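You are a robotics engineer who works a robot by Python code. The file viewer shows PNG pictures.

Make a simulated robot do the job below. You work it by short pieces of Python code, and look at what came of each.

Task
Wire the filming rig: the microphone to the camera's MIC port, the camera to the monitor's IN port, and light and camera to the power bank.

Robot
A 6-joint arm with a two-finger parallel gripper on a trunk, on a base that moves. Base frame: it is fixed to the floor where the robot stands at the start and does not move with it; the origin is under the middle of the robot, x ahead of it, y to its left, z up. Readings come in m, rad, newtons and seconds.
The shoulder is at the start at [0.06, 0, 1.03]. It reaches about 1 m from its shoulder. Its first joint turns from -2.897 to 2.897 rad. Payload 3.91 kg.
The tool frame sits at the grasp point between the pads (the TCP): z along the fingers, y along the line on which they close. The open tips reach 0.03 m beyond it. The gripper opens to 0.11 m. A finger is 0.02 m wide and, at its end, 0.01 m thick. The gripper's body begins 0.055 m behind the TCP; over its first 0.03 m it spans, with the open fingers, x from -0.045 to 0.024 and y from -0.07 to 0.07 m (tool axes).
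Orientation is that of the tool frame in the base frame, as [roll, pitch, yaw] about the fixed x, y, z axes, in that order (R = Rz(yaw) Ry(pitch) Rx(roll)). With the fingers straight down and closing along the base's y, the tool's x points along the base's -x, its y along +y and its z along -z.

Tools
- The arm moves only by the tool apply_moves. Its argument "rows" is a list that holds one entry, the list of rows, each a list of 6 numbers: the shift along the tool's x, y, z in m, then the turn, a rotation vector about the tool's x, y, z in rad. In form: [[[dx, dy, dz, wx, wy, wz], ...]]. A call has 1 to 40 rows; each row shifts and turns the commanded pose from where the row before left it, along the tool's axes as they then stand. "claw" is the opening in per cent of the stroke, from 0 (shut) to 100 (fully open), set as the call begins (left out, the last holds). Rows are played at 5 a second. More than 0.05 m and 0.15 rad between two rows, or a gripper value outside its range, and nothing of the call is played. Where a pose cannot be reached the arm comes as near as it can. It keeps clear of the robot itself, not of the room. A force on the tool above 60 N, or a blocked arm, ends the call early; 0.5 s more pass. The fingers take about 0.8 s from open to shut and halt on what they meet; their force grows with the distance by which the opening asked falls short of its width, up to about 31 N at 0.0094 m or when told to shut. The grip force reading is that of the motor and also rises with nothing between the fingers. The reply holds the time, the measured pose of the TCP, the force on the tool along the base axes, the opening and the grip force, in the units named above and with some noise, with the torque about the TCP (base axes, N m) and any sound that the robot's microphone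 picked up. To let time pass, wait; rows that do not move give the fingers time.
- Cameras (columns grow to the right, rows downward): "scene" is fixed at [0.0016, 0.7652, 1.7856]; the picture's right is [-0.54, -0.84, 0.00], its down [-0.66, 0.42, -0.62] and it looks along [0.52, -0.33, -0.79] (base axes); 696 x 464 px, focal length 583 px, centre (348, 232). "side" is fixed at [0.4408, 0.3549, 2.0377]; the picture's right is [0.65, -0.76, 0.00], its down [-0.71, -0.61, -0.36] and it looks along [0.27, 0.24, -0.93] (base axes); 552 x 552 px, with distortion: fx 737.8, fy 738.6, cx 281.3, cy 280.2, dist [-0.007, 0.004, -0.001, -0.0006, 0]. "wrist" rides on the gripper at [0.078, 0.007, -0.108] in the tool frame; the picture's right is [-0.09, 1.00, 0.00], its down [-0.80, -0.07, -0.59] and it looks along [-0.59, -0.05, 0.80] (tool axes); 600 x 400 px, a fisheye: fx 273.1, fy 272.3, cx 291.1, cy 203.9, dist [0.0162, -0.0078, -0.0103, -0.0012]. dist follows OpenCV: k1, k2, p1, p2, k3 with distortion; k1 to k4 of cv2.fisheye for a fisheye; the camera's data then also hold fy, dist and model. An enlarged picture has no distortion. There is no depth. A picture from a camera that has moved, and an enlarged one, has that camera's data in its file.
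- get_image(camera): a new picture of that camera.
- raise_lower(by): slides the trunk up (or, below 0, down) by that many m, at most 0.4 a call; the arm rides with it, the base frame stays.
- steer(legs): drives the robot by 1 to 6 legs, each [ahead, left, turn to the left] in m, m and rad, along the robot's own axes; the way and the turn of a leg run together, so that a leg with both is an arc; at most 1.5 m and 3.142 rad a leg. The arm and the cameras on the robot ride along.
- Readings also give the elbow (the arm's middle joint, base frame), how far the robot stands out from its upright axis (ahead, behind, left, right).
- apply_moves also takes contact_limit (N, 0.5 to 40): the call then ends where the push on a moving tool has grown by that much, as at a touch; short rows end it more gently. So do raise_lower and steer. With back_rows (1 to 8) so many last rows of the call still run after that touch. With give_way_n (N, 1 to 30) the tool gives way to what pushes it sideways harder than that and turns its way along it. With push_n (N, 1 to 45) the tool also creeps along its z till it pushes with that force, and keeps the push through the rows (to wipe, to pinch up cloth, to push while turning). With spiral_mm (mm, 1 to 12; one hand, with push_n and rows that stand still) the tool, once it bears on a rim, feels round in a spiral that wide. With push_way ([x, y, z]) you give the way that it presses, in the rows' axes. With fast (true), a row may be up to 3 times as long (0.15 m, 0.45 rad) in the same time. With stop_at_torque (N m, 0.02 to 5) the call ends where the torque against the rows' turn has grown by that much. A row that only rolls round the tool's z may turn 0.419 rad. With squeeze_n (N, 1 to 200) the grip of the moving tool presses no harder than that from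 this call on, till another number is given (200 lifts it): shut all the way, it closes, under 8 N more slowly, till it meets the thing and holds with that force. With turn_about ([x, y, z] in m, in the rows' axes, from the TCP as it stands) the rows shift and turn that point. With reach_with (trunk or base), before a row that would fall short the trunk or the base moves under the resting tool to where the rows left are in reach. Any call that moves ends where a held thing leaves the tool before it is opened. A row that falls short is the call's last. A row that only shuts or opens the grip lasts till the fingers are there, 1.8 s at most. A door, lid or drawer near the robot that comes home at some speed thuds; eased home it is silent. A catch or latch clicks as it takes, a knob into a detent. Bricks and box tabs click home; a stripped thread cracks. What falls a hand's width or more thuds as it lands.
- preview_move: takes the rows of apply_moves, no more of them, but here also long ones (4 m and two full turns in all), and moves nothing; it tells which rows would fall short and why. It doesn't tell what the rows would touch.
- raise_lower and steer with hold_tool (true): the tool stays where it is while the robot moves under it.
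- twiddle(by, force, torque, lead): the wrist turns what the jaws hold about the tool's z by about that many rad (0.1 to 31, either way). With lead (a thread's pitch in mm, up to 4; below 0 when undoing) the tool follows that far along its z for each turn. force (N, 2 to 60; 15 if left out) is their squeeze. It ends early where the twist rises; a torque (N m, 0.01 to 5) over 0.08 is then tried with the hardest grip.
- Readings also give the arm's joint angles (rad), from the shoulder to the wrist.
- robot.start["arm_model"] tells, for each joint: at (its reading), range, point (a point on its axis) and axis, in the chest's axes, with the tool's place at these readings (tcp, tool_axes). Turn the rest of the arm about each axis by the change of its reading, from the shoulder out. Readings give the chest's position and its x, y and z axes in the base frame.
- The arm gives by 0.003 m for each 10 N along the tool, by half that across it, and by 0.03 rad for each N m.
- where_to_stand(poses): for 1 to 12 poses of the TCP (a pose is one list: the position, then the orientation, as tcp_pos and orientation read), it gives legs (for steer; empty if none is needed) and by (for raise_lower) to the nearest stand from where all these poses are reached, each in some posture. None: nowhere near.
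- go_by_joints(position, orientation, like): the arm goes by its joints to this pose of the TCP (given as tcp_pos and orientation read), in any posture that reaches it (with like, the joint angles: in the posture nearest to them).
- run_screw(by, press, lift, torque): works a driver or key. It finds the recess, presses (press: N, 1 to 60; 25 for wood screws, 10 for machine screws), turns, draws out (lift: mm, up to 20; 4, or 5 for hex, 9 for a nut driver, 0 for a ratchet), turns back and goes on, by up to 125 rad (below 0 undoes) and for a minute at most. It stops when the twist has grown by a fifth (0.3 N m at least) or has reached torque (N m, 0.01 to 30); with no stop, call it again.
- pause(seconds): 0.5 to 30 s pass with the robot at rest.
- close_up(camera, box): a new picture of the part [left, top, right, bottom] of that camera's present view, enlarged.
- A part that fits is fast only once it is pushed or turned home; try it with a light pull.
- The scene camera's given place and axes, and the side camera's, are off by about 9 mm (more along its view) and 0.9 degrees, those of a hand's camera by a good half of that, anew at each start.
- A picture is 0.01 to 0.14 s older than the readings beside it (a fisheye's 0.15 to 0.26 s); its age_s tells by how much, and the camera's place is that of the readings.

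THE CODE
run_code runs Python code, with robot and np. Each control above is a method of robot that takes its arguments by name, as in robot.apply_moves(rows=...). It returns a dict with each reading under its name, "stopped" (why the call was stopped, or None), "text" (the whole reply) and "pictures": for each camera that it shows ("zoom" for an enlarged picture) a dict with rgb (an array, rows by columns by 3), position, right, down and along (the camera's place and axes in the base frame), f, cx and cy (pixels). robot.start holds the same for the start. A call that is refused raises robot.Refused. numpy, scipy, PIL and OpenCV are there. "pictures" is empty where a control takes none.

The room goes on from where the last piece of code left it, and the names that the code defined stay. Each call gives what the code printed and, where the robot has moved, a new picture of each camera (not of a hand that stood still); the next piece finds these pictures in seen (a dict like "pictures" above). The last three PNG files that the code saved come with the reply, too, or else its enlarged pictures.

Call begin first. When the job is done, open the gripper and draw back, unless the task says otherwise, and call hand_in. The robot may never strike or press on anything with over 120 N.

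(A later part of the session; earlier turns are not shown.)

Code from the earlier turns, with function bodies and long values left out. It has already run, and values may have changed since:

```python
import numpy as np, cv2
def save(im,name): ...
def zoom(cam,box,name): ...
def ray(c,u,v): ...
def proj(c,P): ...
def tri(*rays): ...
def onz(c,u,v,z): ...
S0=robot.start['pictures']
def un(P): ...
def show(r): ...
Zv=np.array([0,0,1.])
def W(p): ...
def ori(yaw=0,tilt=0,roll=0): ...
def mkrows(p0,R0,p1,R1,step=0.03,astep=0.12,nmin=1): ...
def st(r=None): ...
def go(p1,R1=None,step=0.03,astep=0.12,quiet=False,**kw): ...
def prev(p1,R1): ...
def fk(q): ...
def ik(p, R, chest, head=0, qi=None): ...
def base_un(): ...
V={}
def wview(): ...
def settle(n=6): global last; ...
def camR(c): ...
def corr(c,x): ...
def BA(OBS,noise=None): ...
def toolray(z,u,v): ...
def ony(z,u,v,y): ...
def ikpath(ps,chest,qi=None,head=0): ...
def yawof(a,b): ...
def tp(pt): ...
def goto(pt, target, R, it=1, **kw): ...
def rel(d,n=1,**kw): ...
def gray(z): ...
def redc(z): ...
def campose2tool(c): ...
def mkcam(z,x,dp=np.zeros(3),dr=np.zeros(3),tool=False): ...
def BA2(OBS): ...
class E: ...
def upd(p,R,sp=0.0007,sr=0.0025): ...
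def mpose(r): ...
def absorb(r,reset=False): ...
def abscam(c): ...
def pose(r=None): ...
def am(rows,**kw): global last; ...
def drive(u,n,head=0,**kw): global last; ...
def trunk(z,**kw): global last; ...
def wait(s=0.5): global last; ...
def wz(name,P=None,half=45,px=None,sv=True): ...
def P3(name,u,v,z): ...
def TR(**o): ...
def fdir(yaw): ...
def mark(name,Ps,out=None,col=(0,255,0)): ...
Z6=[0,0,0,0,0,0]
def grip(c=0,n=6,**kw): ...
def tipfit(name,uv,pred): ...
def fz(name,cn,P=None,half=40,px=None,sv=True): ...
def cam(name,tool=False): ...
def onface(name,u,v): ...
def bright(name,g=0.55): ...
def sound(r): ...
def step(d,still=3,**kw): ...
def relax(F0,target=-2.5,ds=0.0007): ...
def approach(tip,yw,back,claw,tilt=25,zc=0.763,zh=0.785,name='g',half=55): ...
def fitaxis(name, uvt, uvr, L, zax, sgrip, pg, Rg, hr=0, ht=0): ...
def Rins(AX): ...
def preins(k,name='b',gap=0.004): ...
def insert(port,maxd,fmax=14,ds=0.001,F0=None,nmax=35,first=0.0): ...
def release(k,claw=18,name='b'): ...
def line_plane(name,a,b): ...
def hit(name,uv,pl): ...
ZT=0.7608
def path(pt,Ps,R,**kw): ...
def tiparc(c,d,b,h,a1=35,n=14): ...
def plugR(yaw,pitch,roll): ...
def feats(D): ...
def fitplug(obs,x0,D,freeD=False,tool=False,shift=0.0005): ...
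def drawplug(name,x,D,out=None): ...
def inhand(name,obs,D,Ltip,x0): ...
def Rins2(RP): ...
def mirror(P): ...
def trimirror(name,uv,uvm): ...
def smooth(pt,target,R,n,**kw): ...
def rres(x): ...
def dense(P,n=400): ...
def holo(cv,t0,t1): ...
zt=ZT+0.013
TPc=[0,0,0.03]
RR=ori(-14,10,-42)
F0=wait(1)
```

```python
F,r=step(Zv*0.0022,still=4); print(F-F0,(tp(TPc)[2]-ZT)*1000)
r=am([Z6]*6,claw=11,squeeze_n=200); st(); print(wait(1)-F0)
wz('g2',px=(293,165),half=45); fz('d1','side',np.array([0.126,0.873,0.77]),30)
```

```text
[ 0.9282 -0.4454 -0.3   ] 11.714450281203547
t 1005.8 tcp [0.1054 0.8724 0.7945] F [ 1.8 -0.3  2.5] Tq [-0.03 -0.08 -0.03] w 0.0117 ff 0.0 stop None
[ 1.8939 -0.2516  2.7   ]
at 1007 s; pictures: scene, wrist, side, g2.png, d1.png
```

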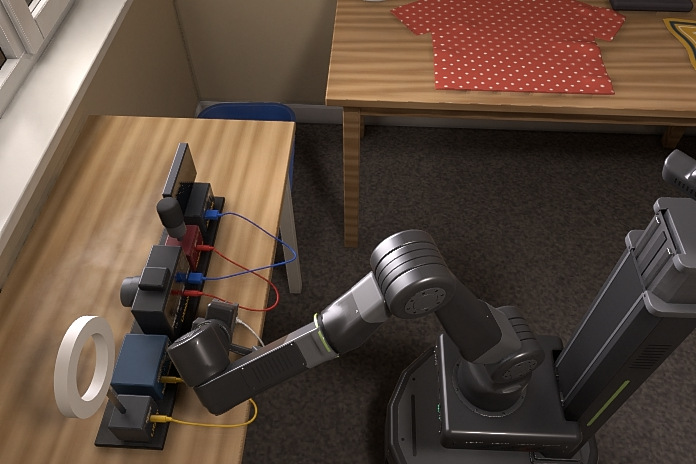

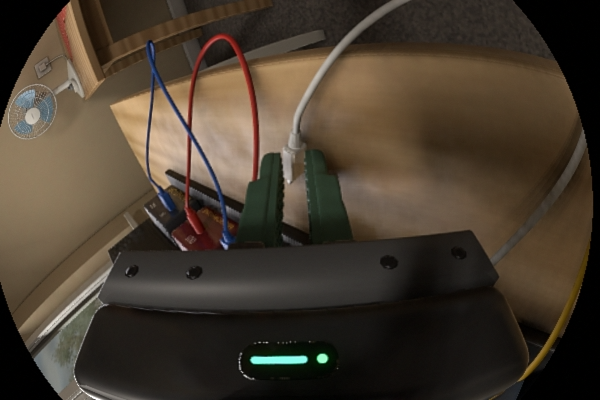

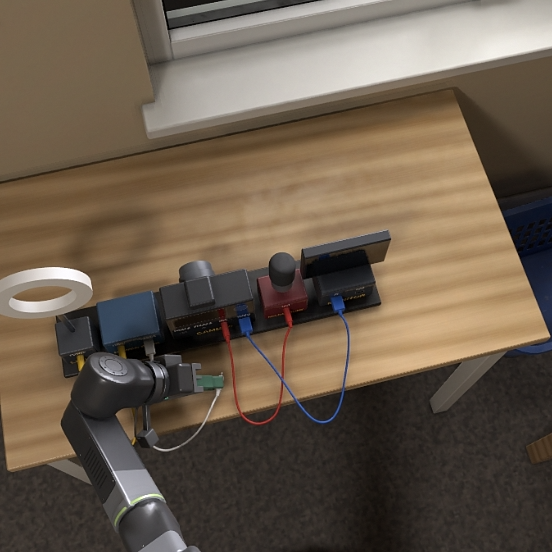

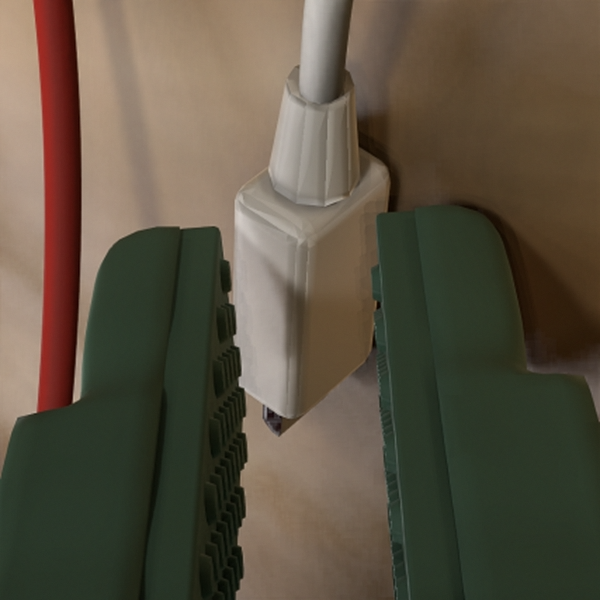

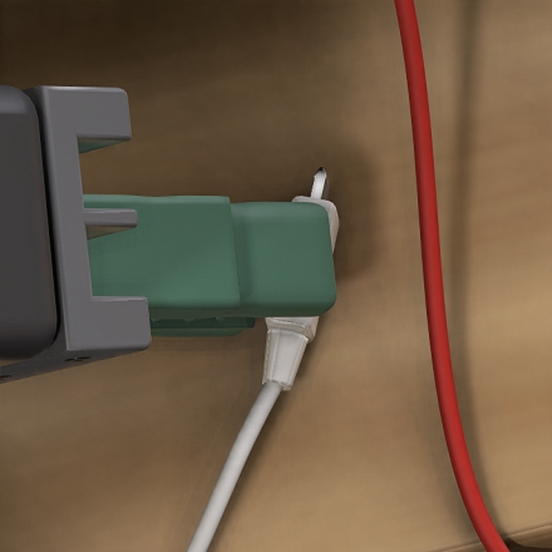

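```python
p,R=pose(); z=un(R[:,2])
rel(-z*0.005+Zv*0.001,3)
rel(-z*0.02+Zv*0.003,4)
wait(0.5)
wz('t1',np.array([0.132,0.875,ZT+0.007]),40); fz('d1','side',np.array([0.126,0.873,0.77]),30)
```

```text
t 1007.8 tcp [0.1019 0.8722 0.7992] F [ 0.1 -0.4  0.7] Tq [-0.02 -0.01 -0.04] w 0.0123 ff 0.1 stop None
t 1009.1 tcp [0.0882 0.872  0.8167] F [ 0.1 -0.3  0.6] Tq [-0.03  0.   -0.03] w 0.0123 ff 0.0 stop None
at 1010 s; pictures: scene, wrist, side, t1.png, d1.png
```

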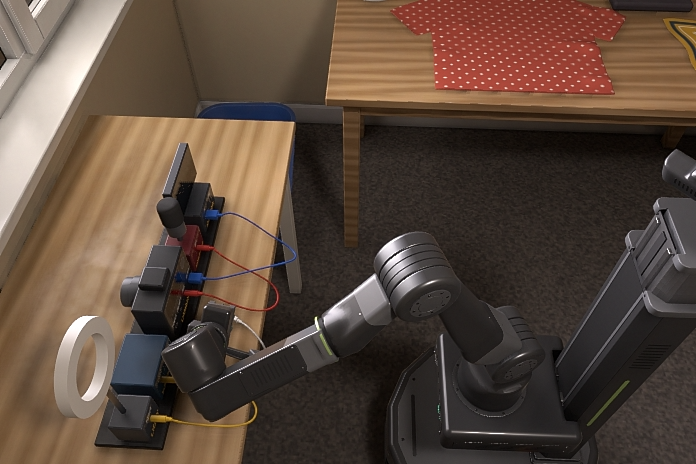

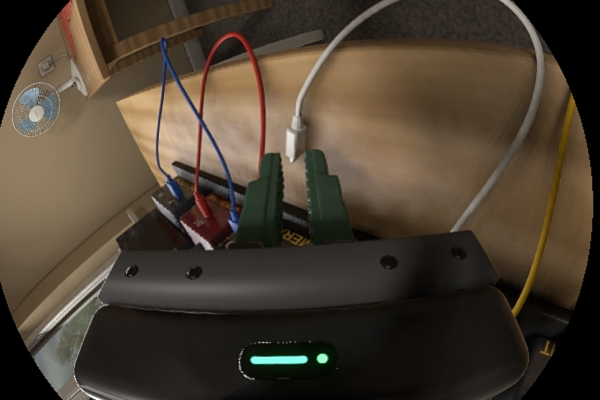

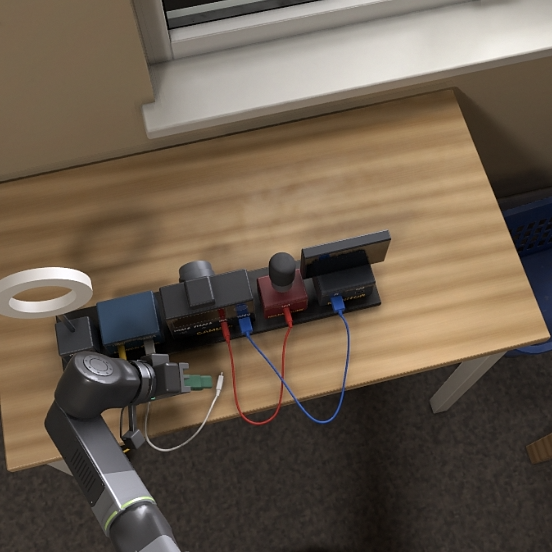

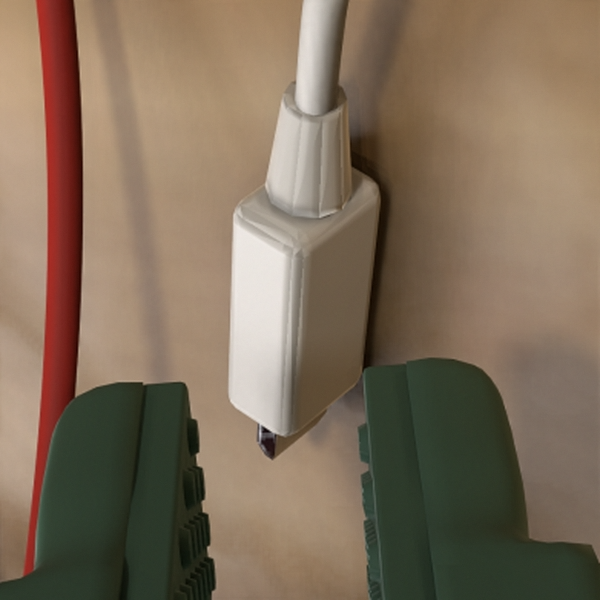

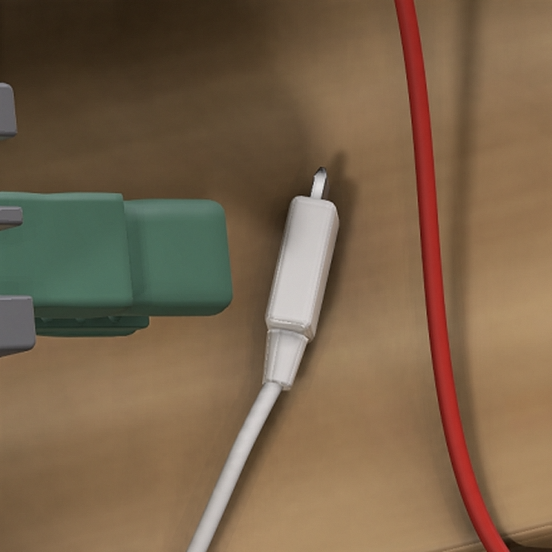

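```python
for nm,uv,z_ in [('TLb',(300,250),zt),('TLf',(289,436),zt),('TRb',(233,210),zt),('TRf',(228,402),zt),('BLb',(381,185),ZT),('BLf',(363,377),ZT)]:
    print(nm,P3('t1',*uv,z_))
goto(TPc,[0.125,0.872,ZT+0.04],ori(-22,10,-10),step=0.006,astep=0.06); wait(0.5)
wz('t2',np.array([0.128,0.873,ZT+0.007]),35)
```

```text
TLb [0.1229 0.8647 0.7738]
TLf [0.1318 0.8856 0.7738]
TRb [0.1303 0.8614 0.7738]
TRf [0.1394 0.8829 0.7738]
BLb [0.1241 0.8648 0.7608]
BLf [0.1332 0.8865 0.7608]
t 1012.0 tcp [0.1184 0.869  0.8299] F [ 0.7 -0.8  0.4] Tq [-0.02 -0.02 -0.02] w 0.0123 ff 0.1 stop None
   pt err mm [ 0.06 -0.08  0.03] rot [ 0.01 -0.01 -0.01]
at 1012 s; pictures: scene, wrist, side, t2.png
```

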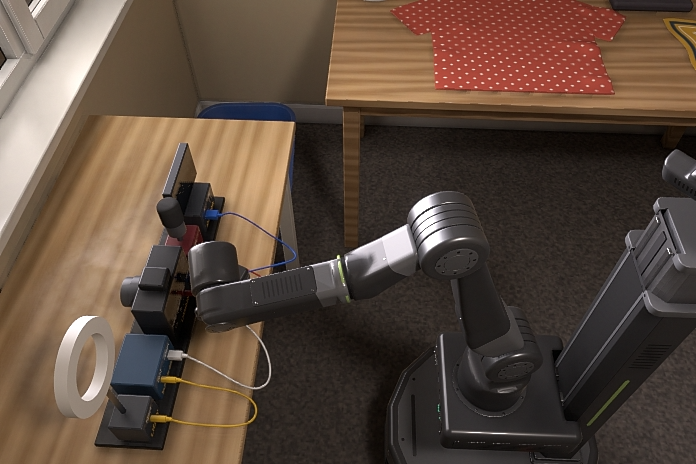

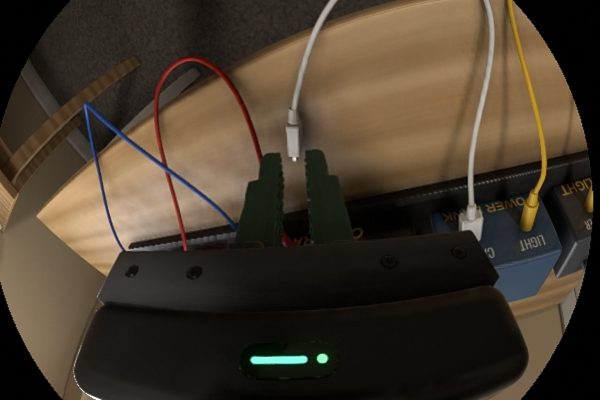

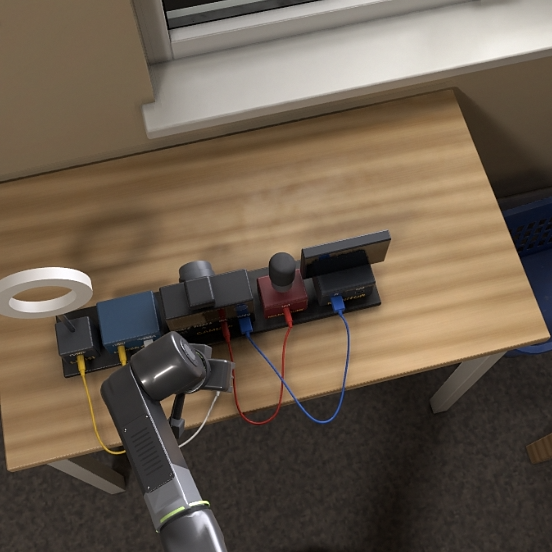

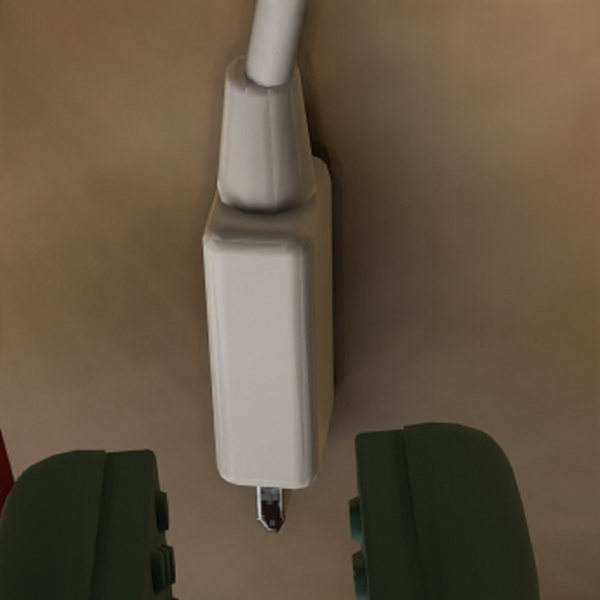

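```python
E4={}
for nm,uv,z_ in [('TLb',(309,245),zt),('TLf',(314,487),zt),('TRb',(204,240),zt),('TRf',(219,484),zt),('BLb',(331,160),ZT)]:
    E4[nm]=P3('t2',*uv,z_); print(nm,E4[nm])
ywp=yawof(E4['TLf']+E4['TRf'],E4['TLb']+E4['TRb']); print(ywp)
left=np.cross([0,0,1.],fdir(ywp)); print(left)
mid=(E4['TLf']+E4['TLb'])/2
K=[0.0095,0.0092,0.0297]; RK=ori(ywp,12,-35)
kp=mid-left*0.0022-fdir(ywp)*0.001
goto(K,kp+[0,0,0.015],RK,claw=0,step=0.006,astep=0.06)
goto(K,kp+[0,0,0.003],RK,step=0.003); F0=wait(1)
wz('t3',px=(300,155),half=35); fz('d1','side',np.array([0.126,0.873,0.77]),30)
```

```text
TLb [0.1221 0.8645 0.7738]
TLf [0.1318 0.8858 0.7738]
TRb [0.1297 0.8611 0.7738]
TRf [0.1395 0.8826 0.7738]
BLb [0.1221 0.8645 0.7608]
-24.494790709535554
[-0.91    0.4146  0.    ]
t 1014.4 tcp [0.1205 0.8806 0.8194] F [ 0.2 -0.3 -0.7] Tq [0.04 0.   0.02] w 0.0 ff 22.1 stop None
   pt err mm [-0.02  0.24 -0.1 ] rot [0.01 0.02 0.01]
t 1015.5 tcp [0.1206 0.8805 0.8074] F [0.7 0.2 0.6] Tq [-0.02  0.01  0.01] w 0.0 ff 21.4 stop None
   pt err mm [ 0.14  0.05 -0.07] rot [0.01 0.02 0.01]
at 1017 s; pictures: scene, wrist, side, t3.png, d1.png
```

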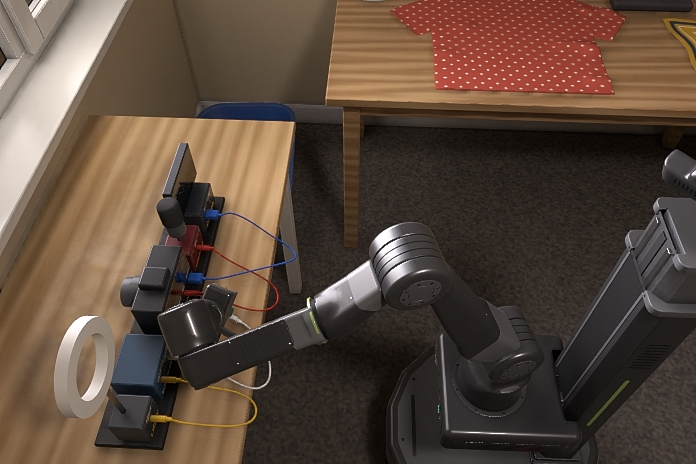

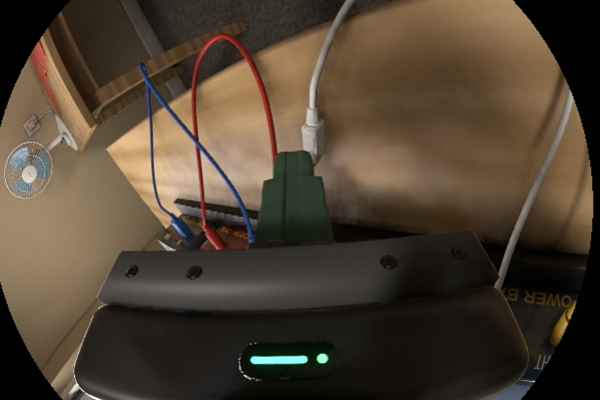

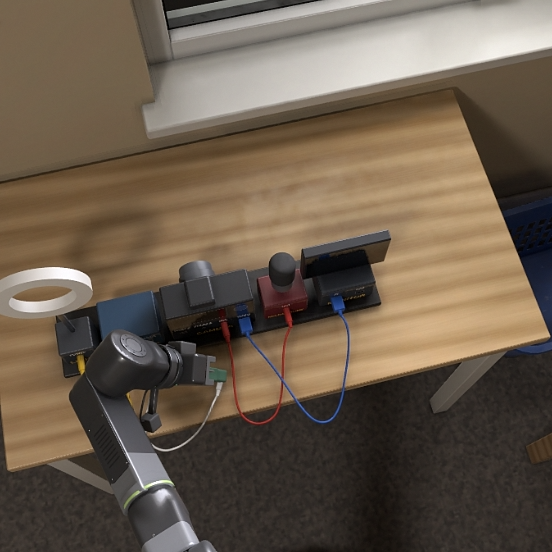

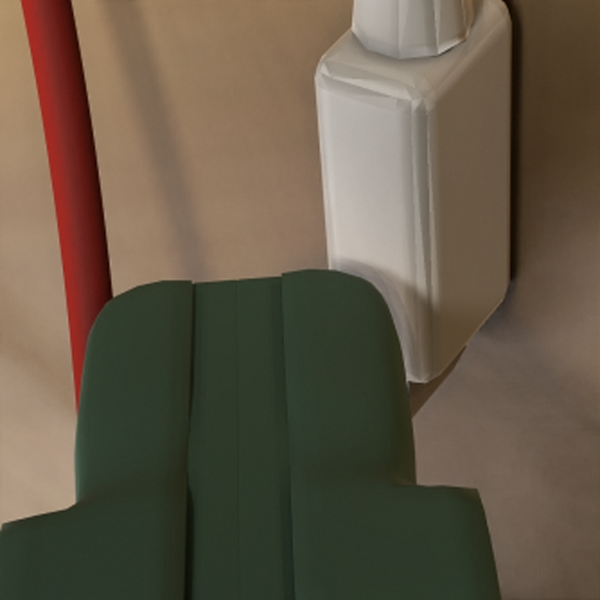

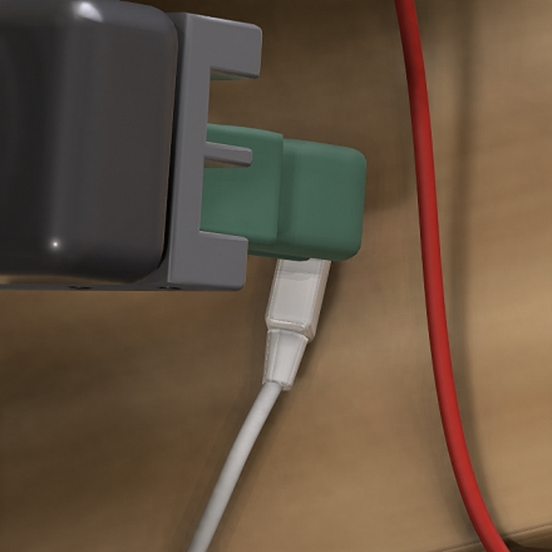

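```python
for i in range(12):
    F,r=step(-Zv*(0.0015 if i==0 else 0.0005),still=5)
    F=F-F0
    print(i,F.round(2),((tp(K)-kp)*1000).round(2))
    if F[2]>1.6: break
print(wait(1)-F0)
wz('t3',px=(305,150),half=35)
```

```text
0 [1.02 0.11 0.3 ] [0.11 0.07 1.23]
1 [ 0.64 -0.04  0.8 ] [0.02 0.06 0.77]
2 [ 1.04 -0.61  0.4 ] [-0.12  0.16  0.21]
3 [ 0.65 -0.4   0.4 ] [ 0.13  0.28 -0.42]
4 [0.81 0.94 1.9 ] [ 0.32  0.41 -0.95]
[1.6286 0.2958 3.1   ]
at 1024 s; pictures: scene, wrist, side, t3.png
```

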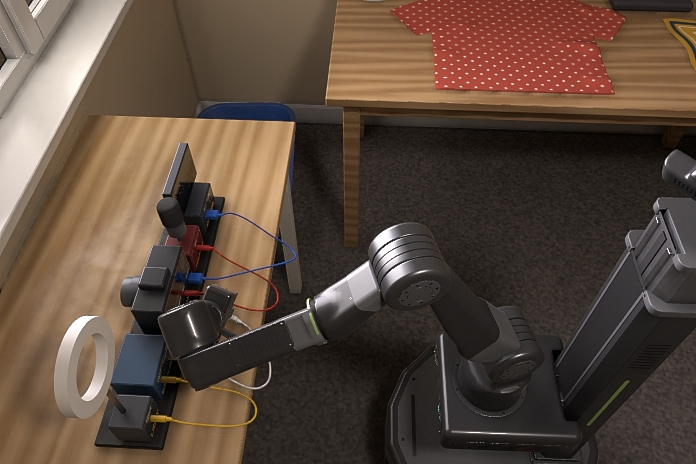

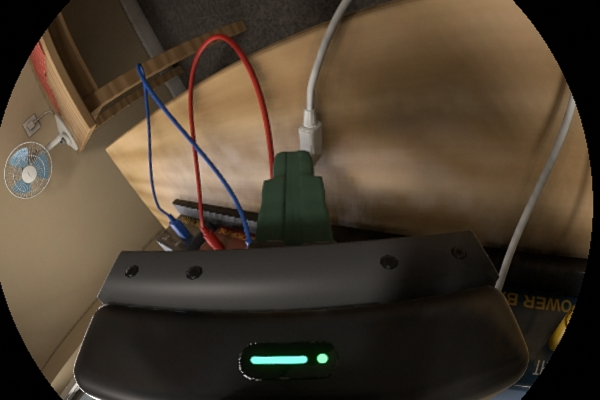

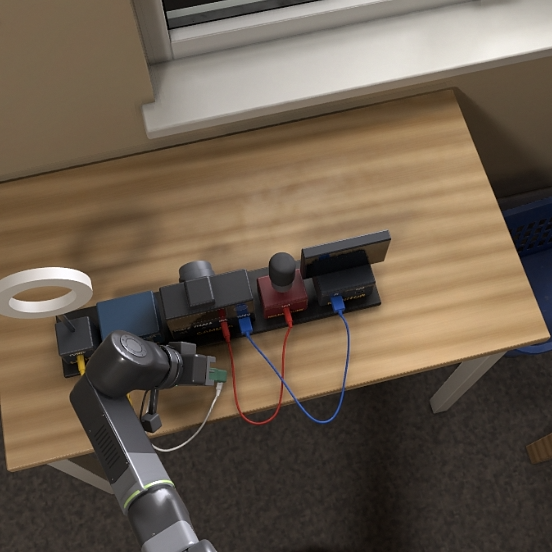

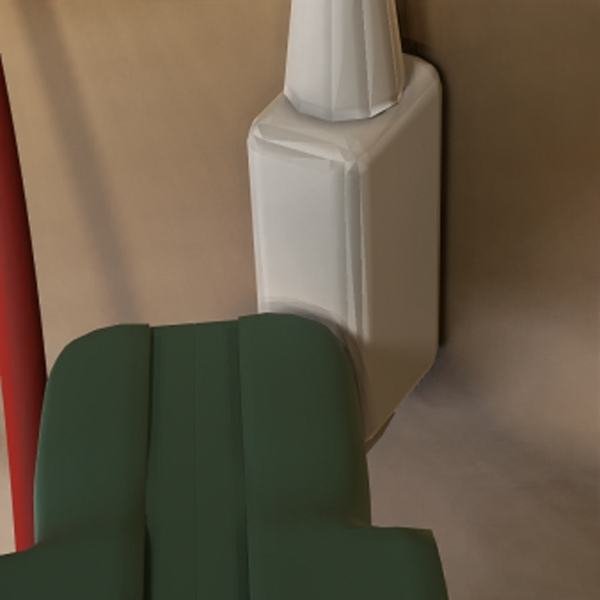

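```python
for i in range(4):
    F,r=step(left*0.001,still=4); F=F-F0
    print(i,F.round(2),((tp(K)-kp)@left*1000).round(2),((tp(K)-kp)[2]*1000).round(2))
wz('t3',px=(305,150),half=35); fz('d1','side',np.array([0.126,0.873,0.77]),30)
```

```text
0 [1.   0.83 2.3 ] 0.73 -0.81
1 [-0.27 -0.31  0.7 ] 1.95 -0.63
2 [1.01 0.47 0.1 ] 2.97 -0.57
3 [ 0.95 -0.31  1.3 ] 4.15 -0.53
at 1029 s; pictures: scene, wrist, side, t3.png, d1.png
```

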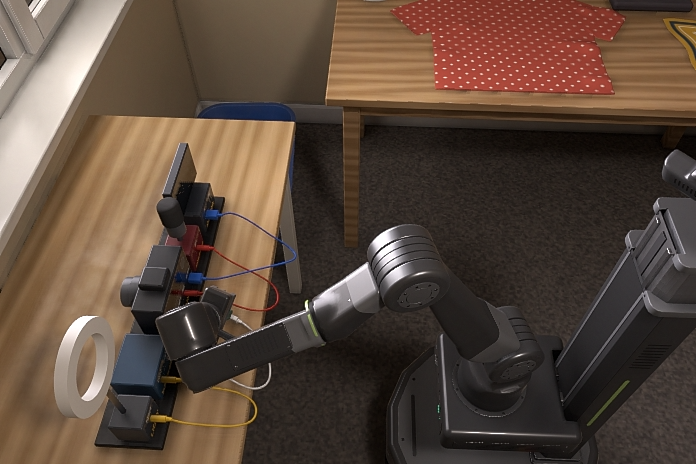

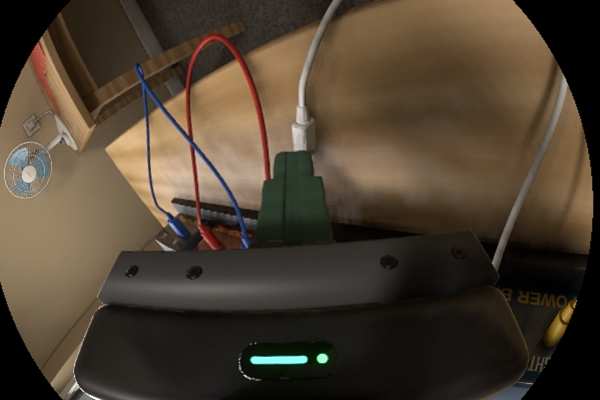

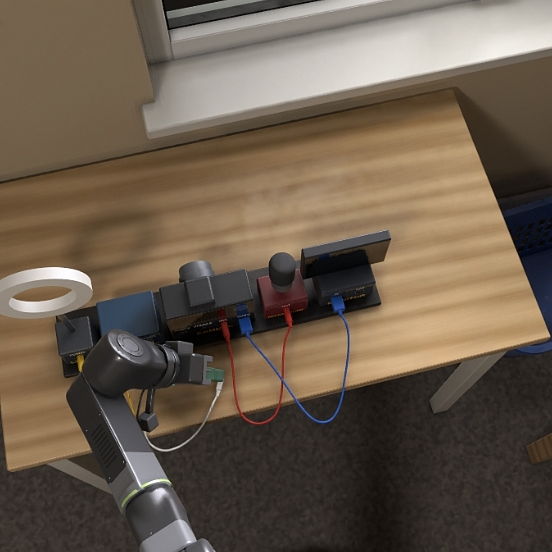

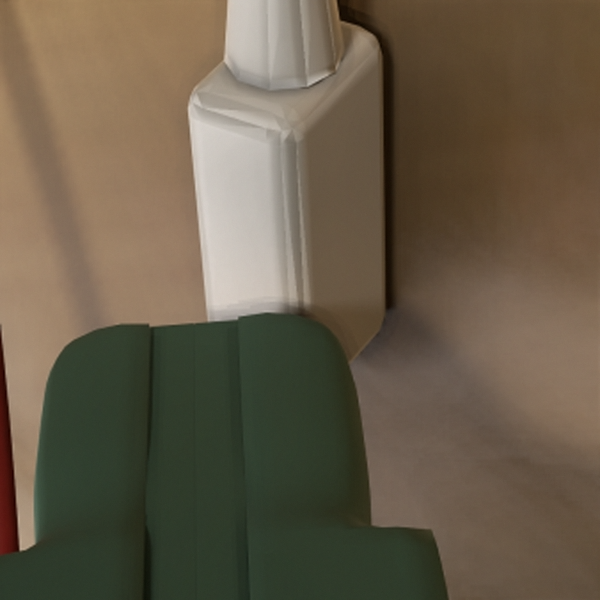

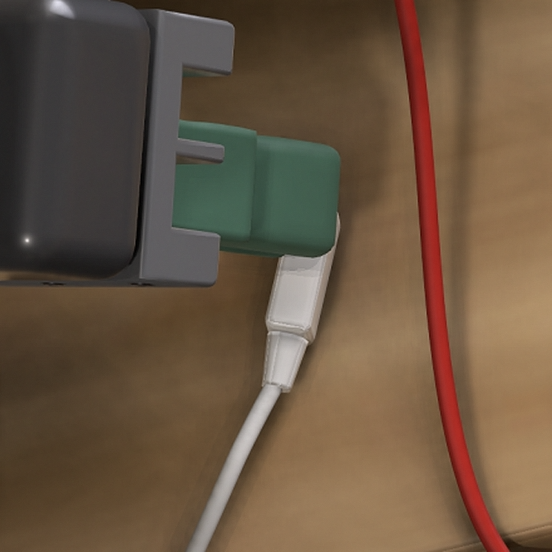

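```python
kp2=mid-left*0.0045-fdir(ywp)*0.002
rel(Zv*0.004,2)
goto(K,kp2+[0,0,0.002],RK,step=0.002); F0=wait(1.5)
for i in range(12):
    F,r=step(-Zv*(0.0015 if i==0 else 0.0005),still=5)
    F=F-F0
    print(i,F.round(2),((tp(K)-kp2)*1000).round(2))
    if F[2]>4: break
wz('t3',px=(305,150),half=35)
for i in range(4):
    F,r=step(left*0.001,still=4); F=F-F0
    print(i,F.round(2),((tp(K)-kp2)@left*1000).round(2),((tp(K)-kp2)[2]*1000).round(2))
wz('t4',px=(305,150),half=35); fz('d1','side',np.array([0.126,0.873,0.77]),30)
```

```text
t 1029.1 tcp [0.1173 0.8829 0.8081] F [-0.2  0.7  0.3] Tq [ 0.01 -0.01  0.  ] w 0.0 ff 21.3 stop None
t 1030.4 tcp [0.1221 0.8785 0.8064] F [ 0.5  0.6 -1.2] Tq [-0.02  0.01 -0.02] w 0.0 ff 22.1 stop None
   pt err mm [-0.09 -0.08 -0.07] rot [0.   0.02 0.  ]
0 [0.18 0.62 0.4 ] [-0.25 -0.07  0.42]
1 [0.39 1.87 0.2 ] [-0.26 -0.16 -0.25]
2 [0.84 1.58 2.  ] [-0.26 -0.16 -0.75]
3 [1.96 1.39 1.5 ] [-0.29 -0.26 -1.28]
4 [-0.79  0.42  2.8 ] [-0.3  -0.28 -1.71]
5 [ 0.03 -0.22  5.9 ] [-0.3  -0.28 -2.21]
0 [ 0.38 -1.57  5.8 ] 1.04 -1.78
1 [2.   0.81 4.7 ] 2.04 -1.78
2 [ 0.73 -0.34  4.6 ] 3.14 -1.61
3 [-0.11  1.02  5.4 ] 4.25 -1.34
at 1044 s; pictures: scene, wrist, side, t3.png, t4.png, d1.png
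```

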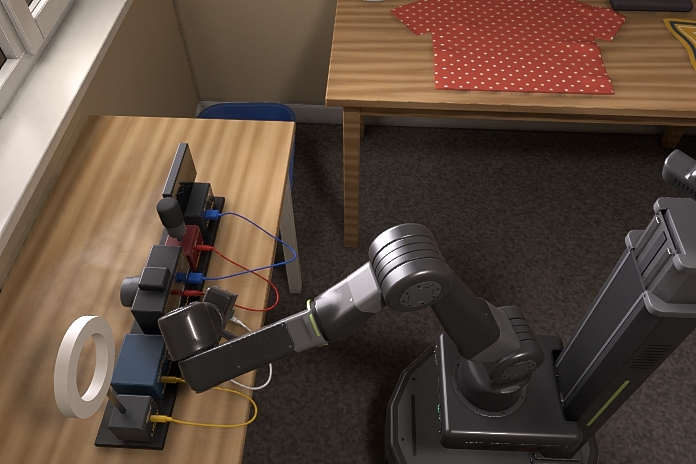

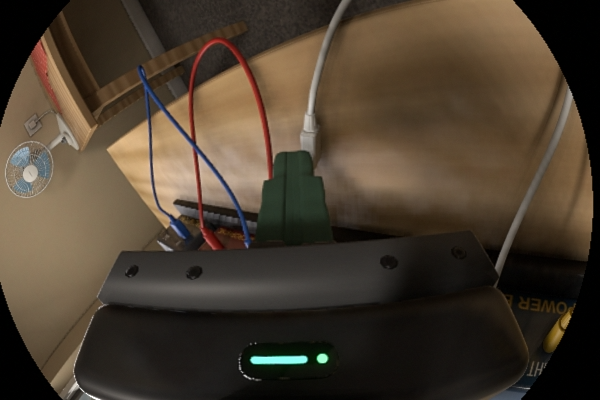

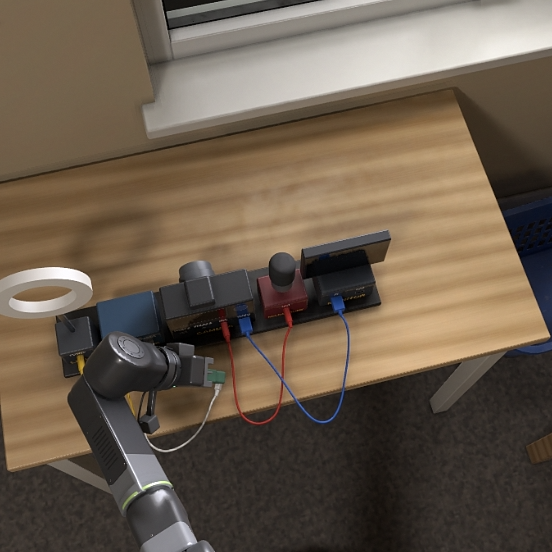

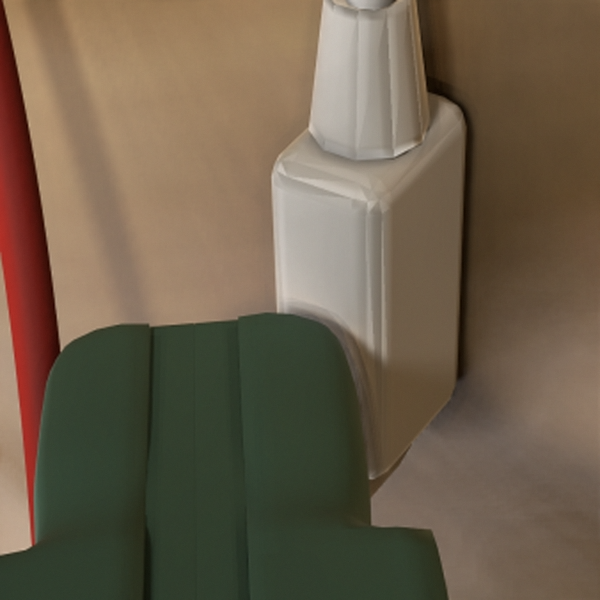

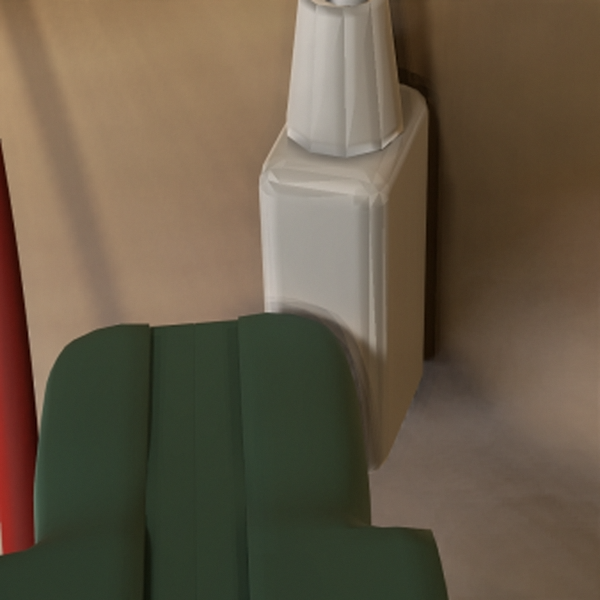

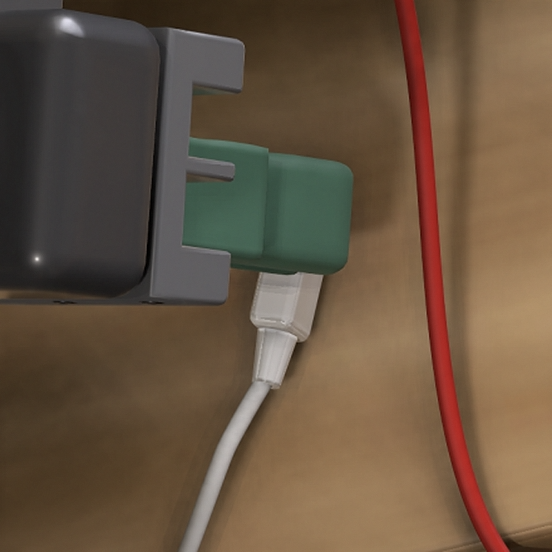

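```python
dz=0
for i in range(5):
    F,r=step(left*0.001+Zv*dz,still=5); F=F-F0
    print(i,F.round(2),((tp(K)-kp2)@left*1000).round(2),((tp(K)-kp2)[2]*1000).round(2))
    dz=float(np.clip((F[2]-4.5)*0.0002-0.0001*i,-0.0009,0.0002))
wz('t4',px=(305,150),half=35); fz('d1','side',np.array([0.126,0.873,0.77]),30)
```

```text
0 [0.61 1.9  4.5 ] 5.17 -1.01
1 [-0.78  0.92  5.3 ] 6.35 -1.08
2 [-0.8   2.86  4.  ] 7.39 -1.0
3 [-0.86  2.08  2.6 ] 8.44 -1.14
4 [0.93 2.5  4.5 ] 9.39 -1.59
at 1051 s; pictures: scene, wrist, side, t4.png, d1.png
```

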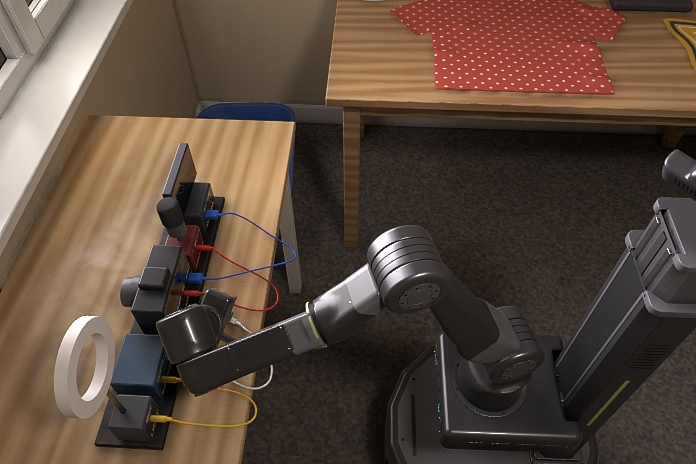

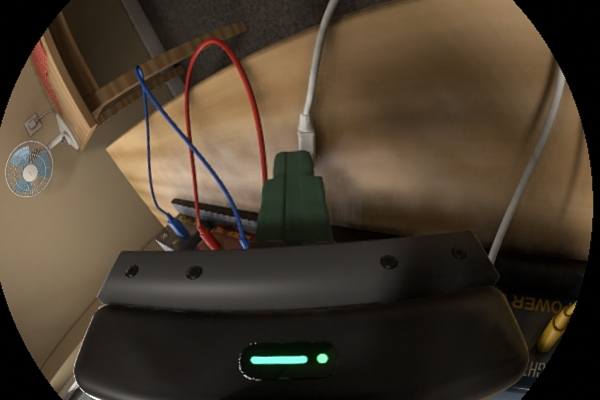

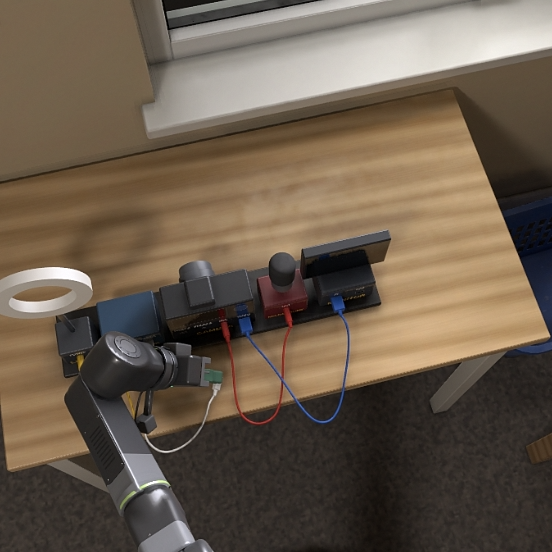

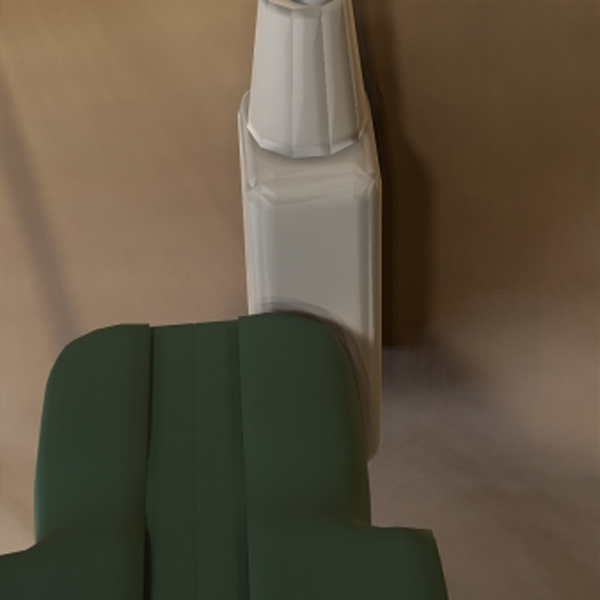

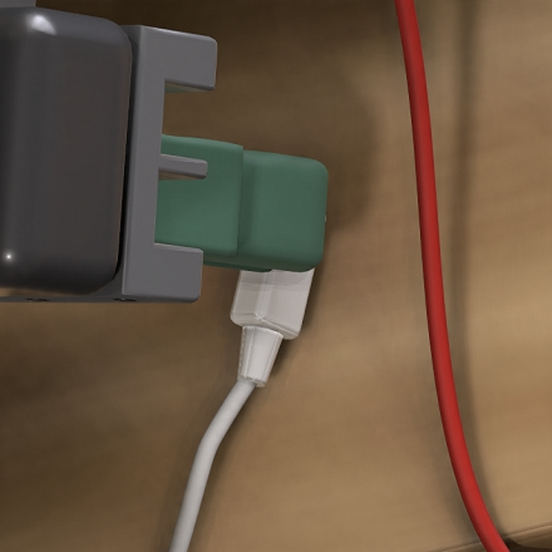

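```python
dz=-0.0003
for i in range(7):
    F,r=step(left*0.001+Zv*dz,still=5); F=F-F0
    print(i,F.round(2),((tp(K)-kp2)@left*1000).round(2),((tp(K)-kp2)[2]*1000).round(2))
    dz=float(np.clip((F[2]-3.5)*0.00018-0.0003,-0.0009,0.0002))
wz('t4',px=(305,150),half=35); fz('d1','side',np.array([0.126,0.873,0.77]),30)
```

```text
0 [-2.55 -0.21  5.6 ] 10.28 -1.74
1 [-0.36  2.07  3.9 ] 11.31 -1.53
2 [-0.02  2.8   5.  ] 12.47 -1.64
3 [-0.34  3.07  3.5 ] 13.33 -1.66
4 [-0.08  0.8   2.9 ] 14.3 -2.02
5 [-0.75  1.92  3.2 ] 15.22 -2.47
6 [ 0.64  0.82 -0.2 ] 16.08 -2.98
at 1060 s; pictures: scene, wrist, side, t4.png, d1.png
```

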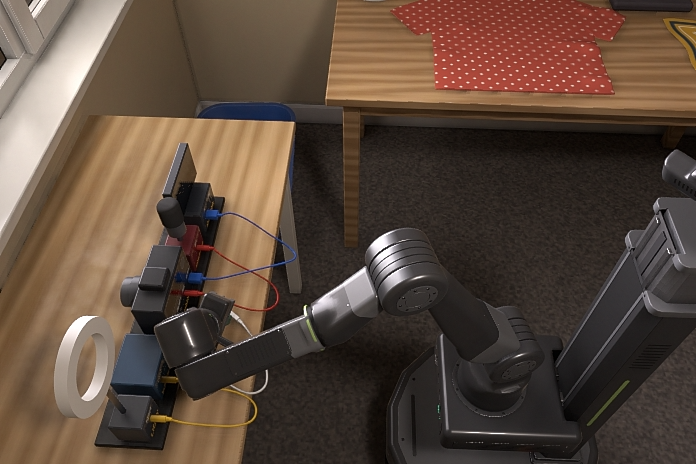

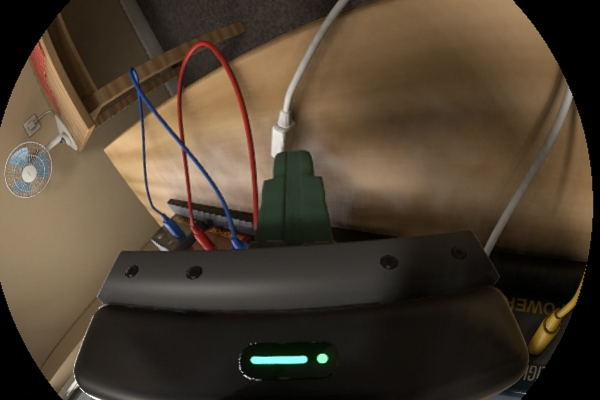

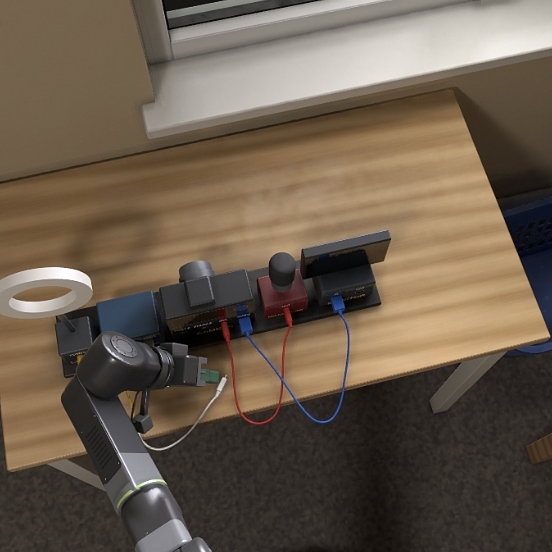

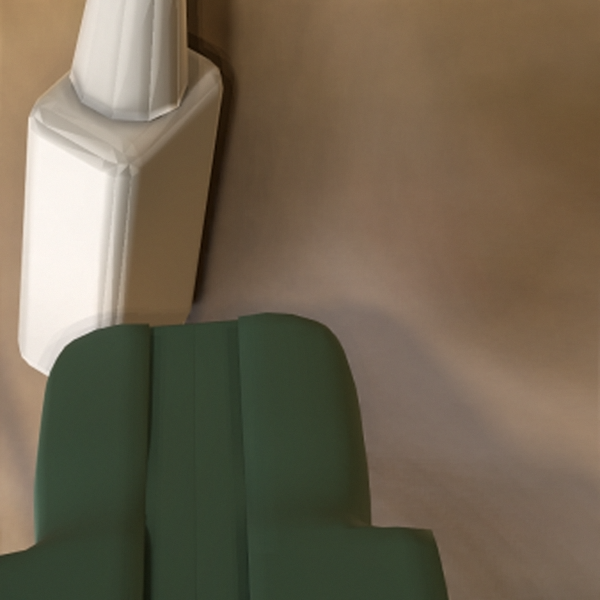

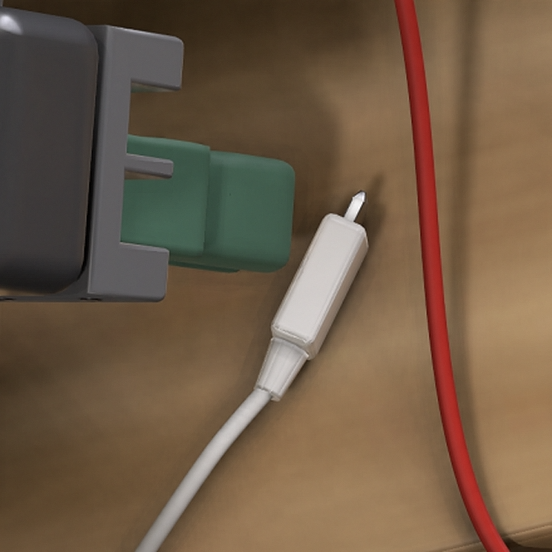

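```python
rel(Zv*0.02,4)
go([0.10,0.86,0.92],ori(0,0),claw=30); wait(0.7)
wz('w1',np.array([0.06,0.85,0.77]),120)
fz('s1','scene',np.array([0.06,0.86,0.78]),65)
import os,glob
print(sorted(V.keys())); print(sorted(glob.glob('*.png')))
from PIL import Image
a=S0['side']['rgb'][300:480,20:400]; save(np.array(Image.fromarray(a).resize((1140,540),Image.LANCZOS)),'s0.png')
```

```text
t 1060.7 tcp [0.1071 0.8837 0.8209] F [0.  0.1 0.6] Tq [-0.   -0.03 -0.01] w 0.0 ff 21.6 stop None
t 1062.6 tcp [0.1002 0.86   0.9194] F [-0.1  0.3 -0.2] Tq [-0.    0.02  0.02] w 0.033 ff 0.0 stop None
   err [ 0.1642 -0.0091 -0.5982] [0.02 0.02 0.  ]
['a', 'b', 'b1', 'b2', 'b3', 'b4', 'c', 'd1', 'f1', 'f2', 'g', 'g1', 'g2', 'g3', 'h0', 'h1', 'h2', 'p1', 'p2', 'p3', 'p4', 'p5', 'p6', 'p7', 'p8', 'p9', 'r1', 'r2', 'r3', 'r4', 'r5', 'r6', 's1', 's2', 's3', 's4', 's5', 's6', 'scene', 'side', 't', 't0', 't1', 't2', 't3', 't4', 'u1', 'u2', 'u3', 'u4', 'u5', 'w1', 'w2', 'w3', 'w4', 'wf', 'y1', 'y2']
['a.png', 'b.png', 'b1.png', 'b2.png', 'b3.png', 'b4.png', 'c.png', 'd1.png', 'f1.png', 'f2.png', 'g.png', 'g1.png', 'g2.png', 'g3.png', 'h0.png', 'h1.png', 'h2.png', 'p1.png', 'p2.png', 'p3.png', 'p4.png', 'p5.png', 'p6.png', 'p7.png', 'p8.png', 'p9.png', 'r1.png', 'r2.png', 'r3.png', 'r4.png', 'r5.png', 'r6.png', 's1.png', 's2.png', 's3.png', 's4.png', 's5.png', 's6.png', 't0.png', 't1.png', 't2.png', 't3.png', 't4.png', 'u1.png', 'u2.png', 'u3.png', 'u4.png', 'u5.png', 'w1.png', 'w2.png', 'w3.png', 'w4.png', 'y1.png', 'y2.png']
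at 1063 s; pictures: scene, wrist, side, w1.png, s1.png, s0.png
```

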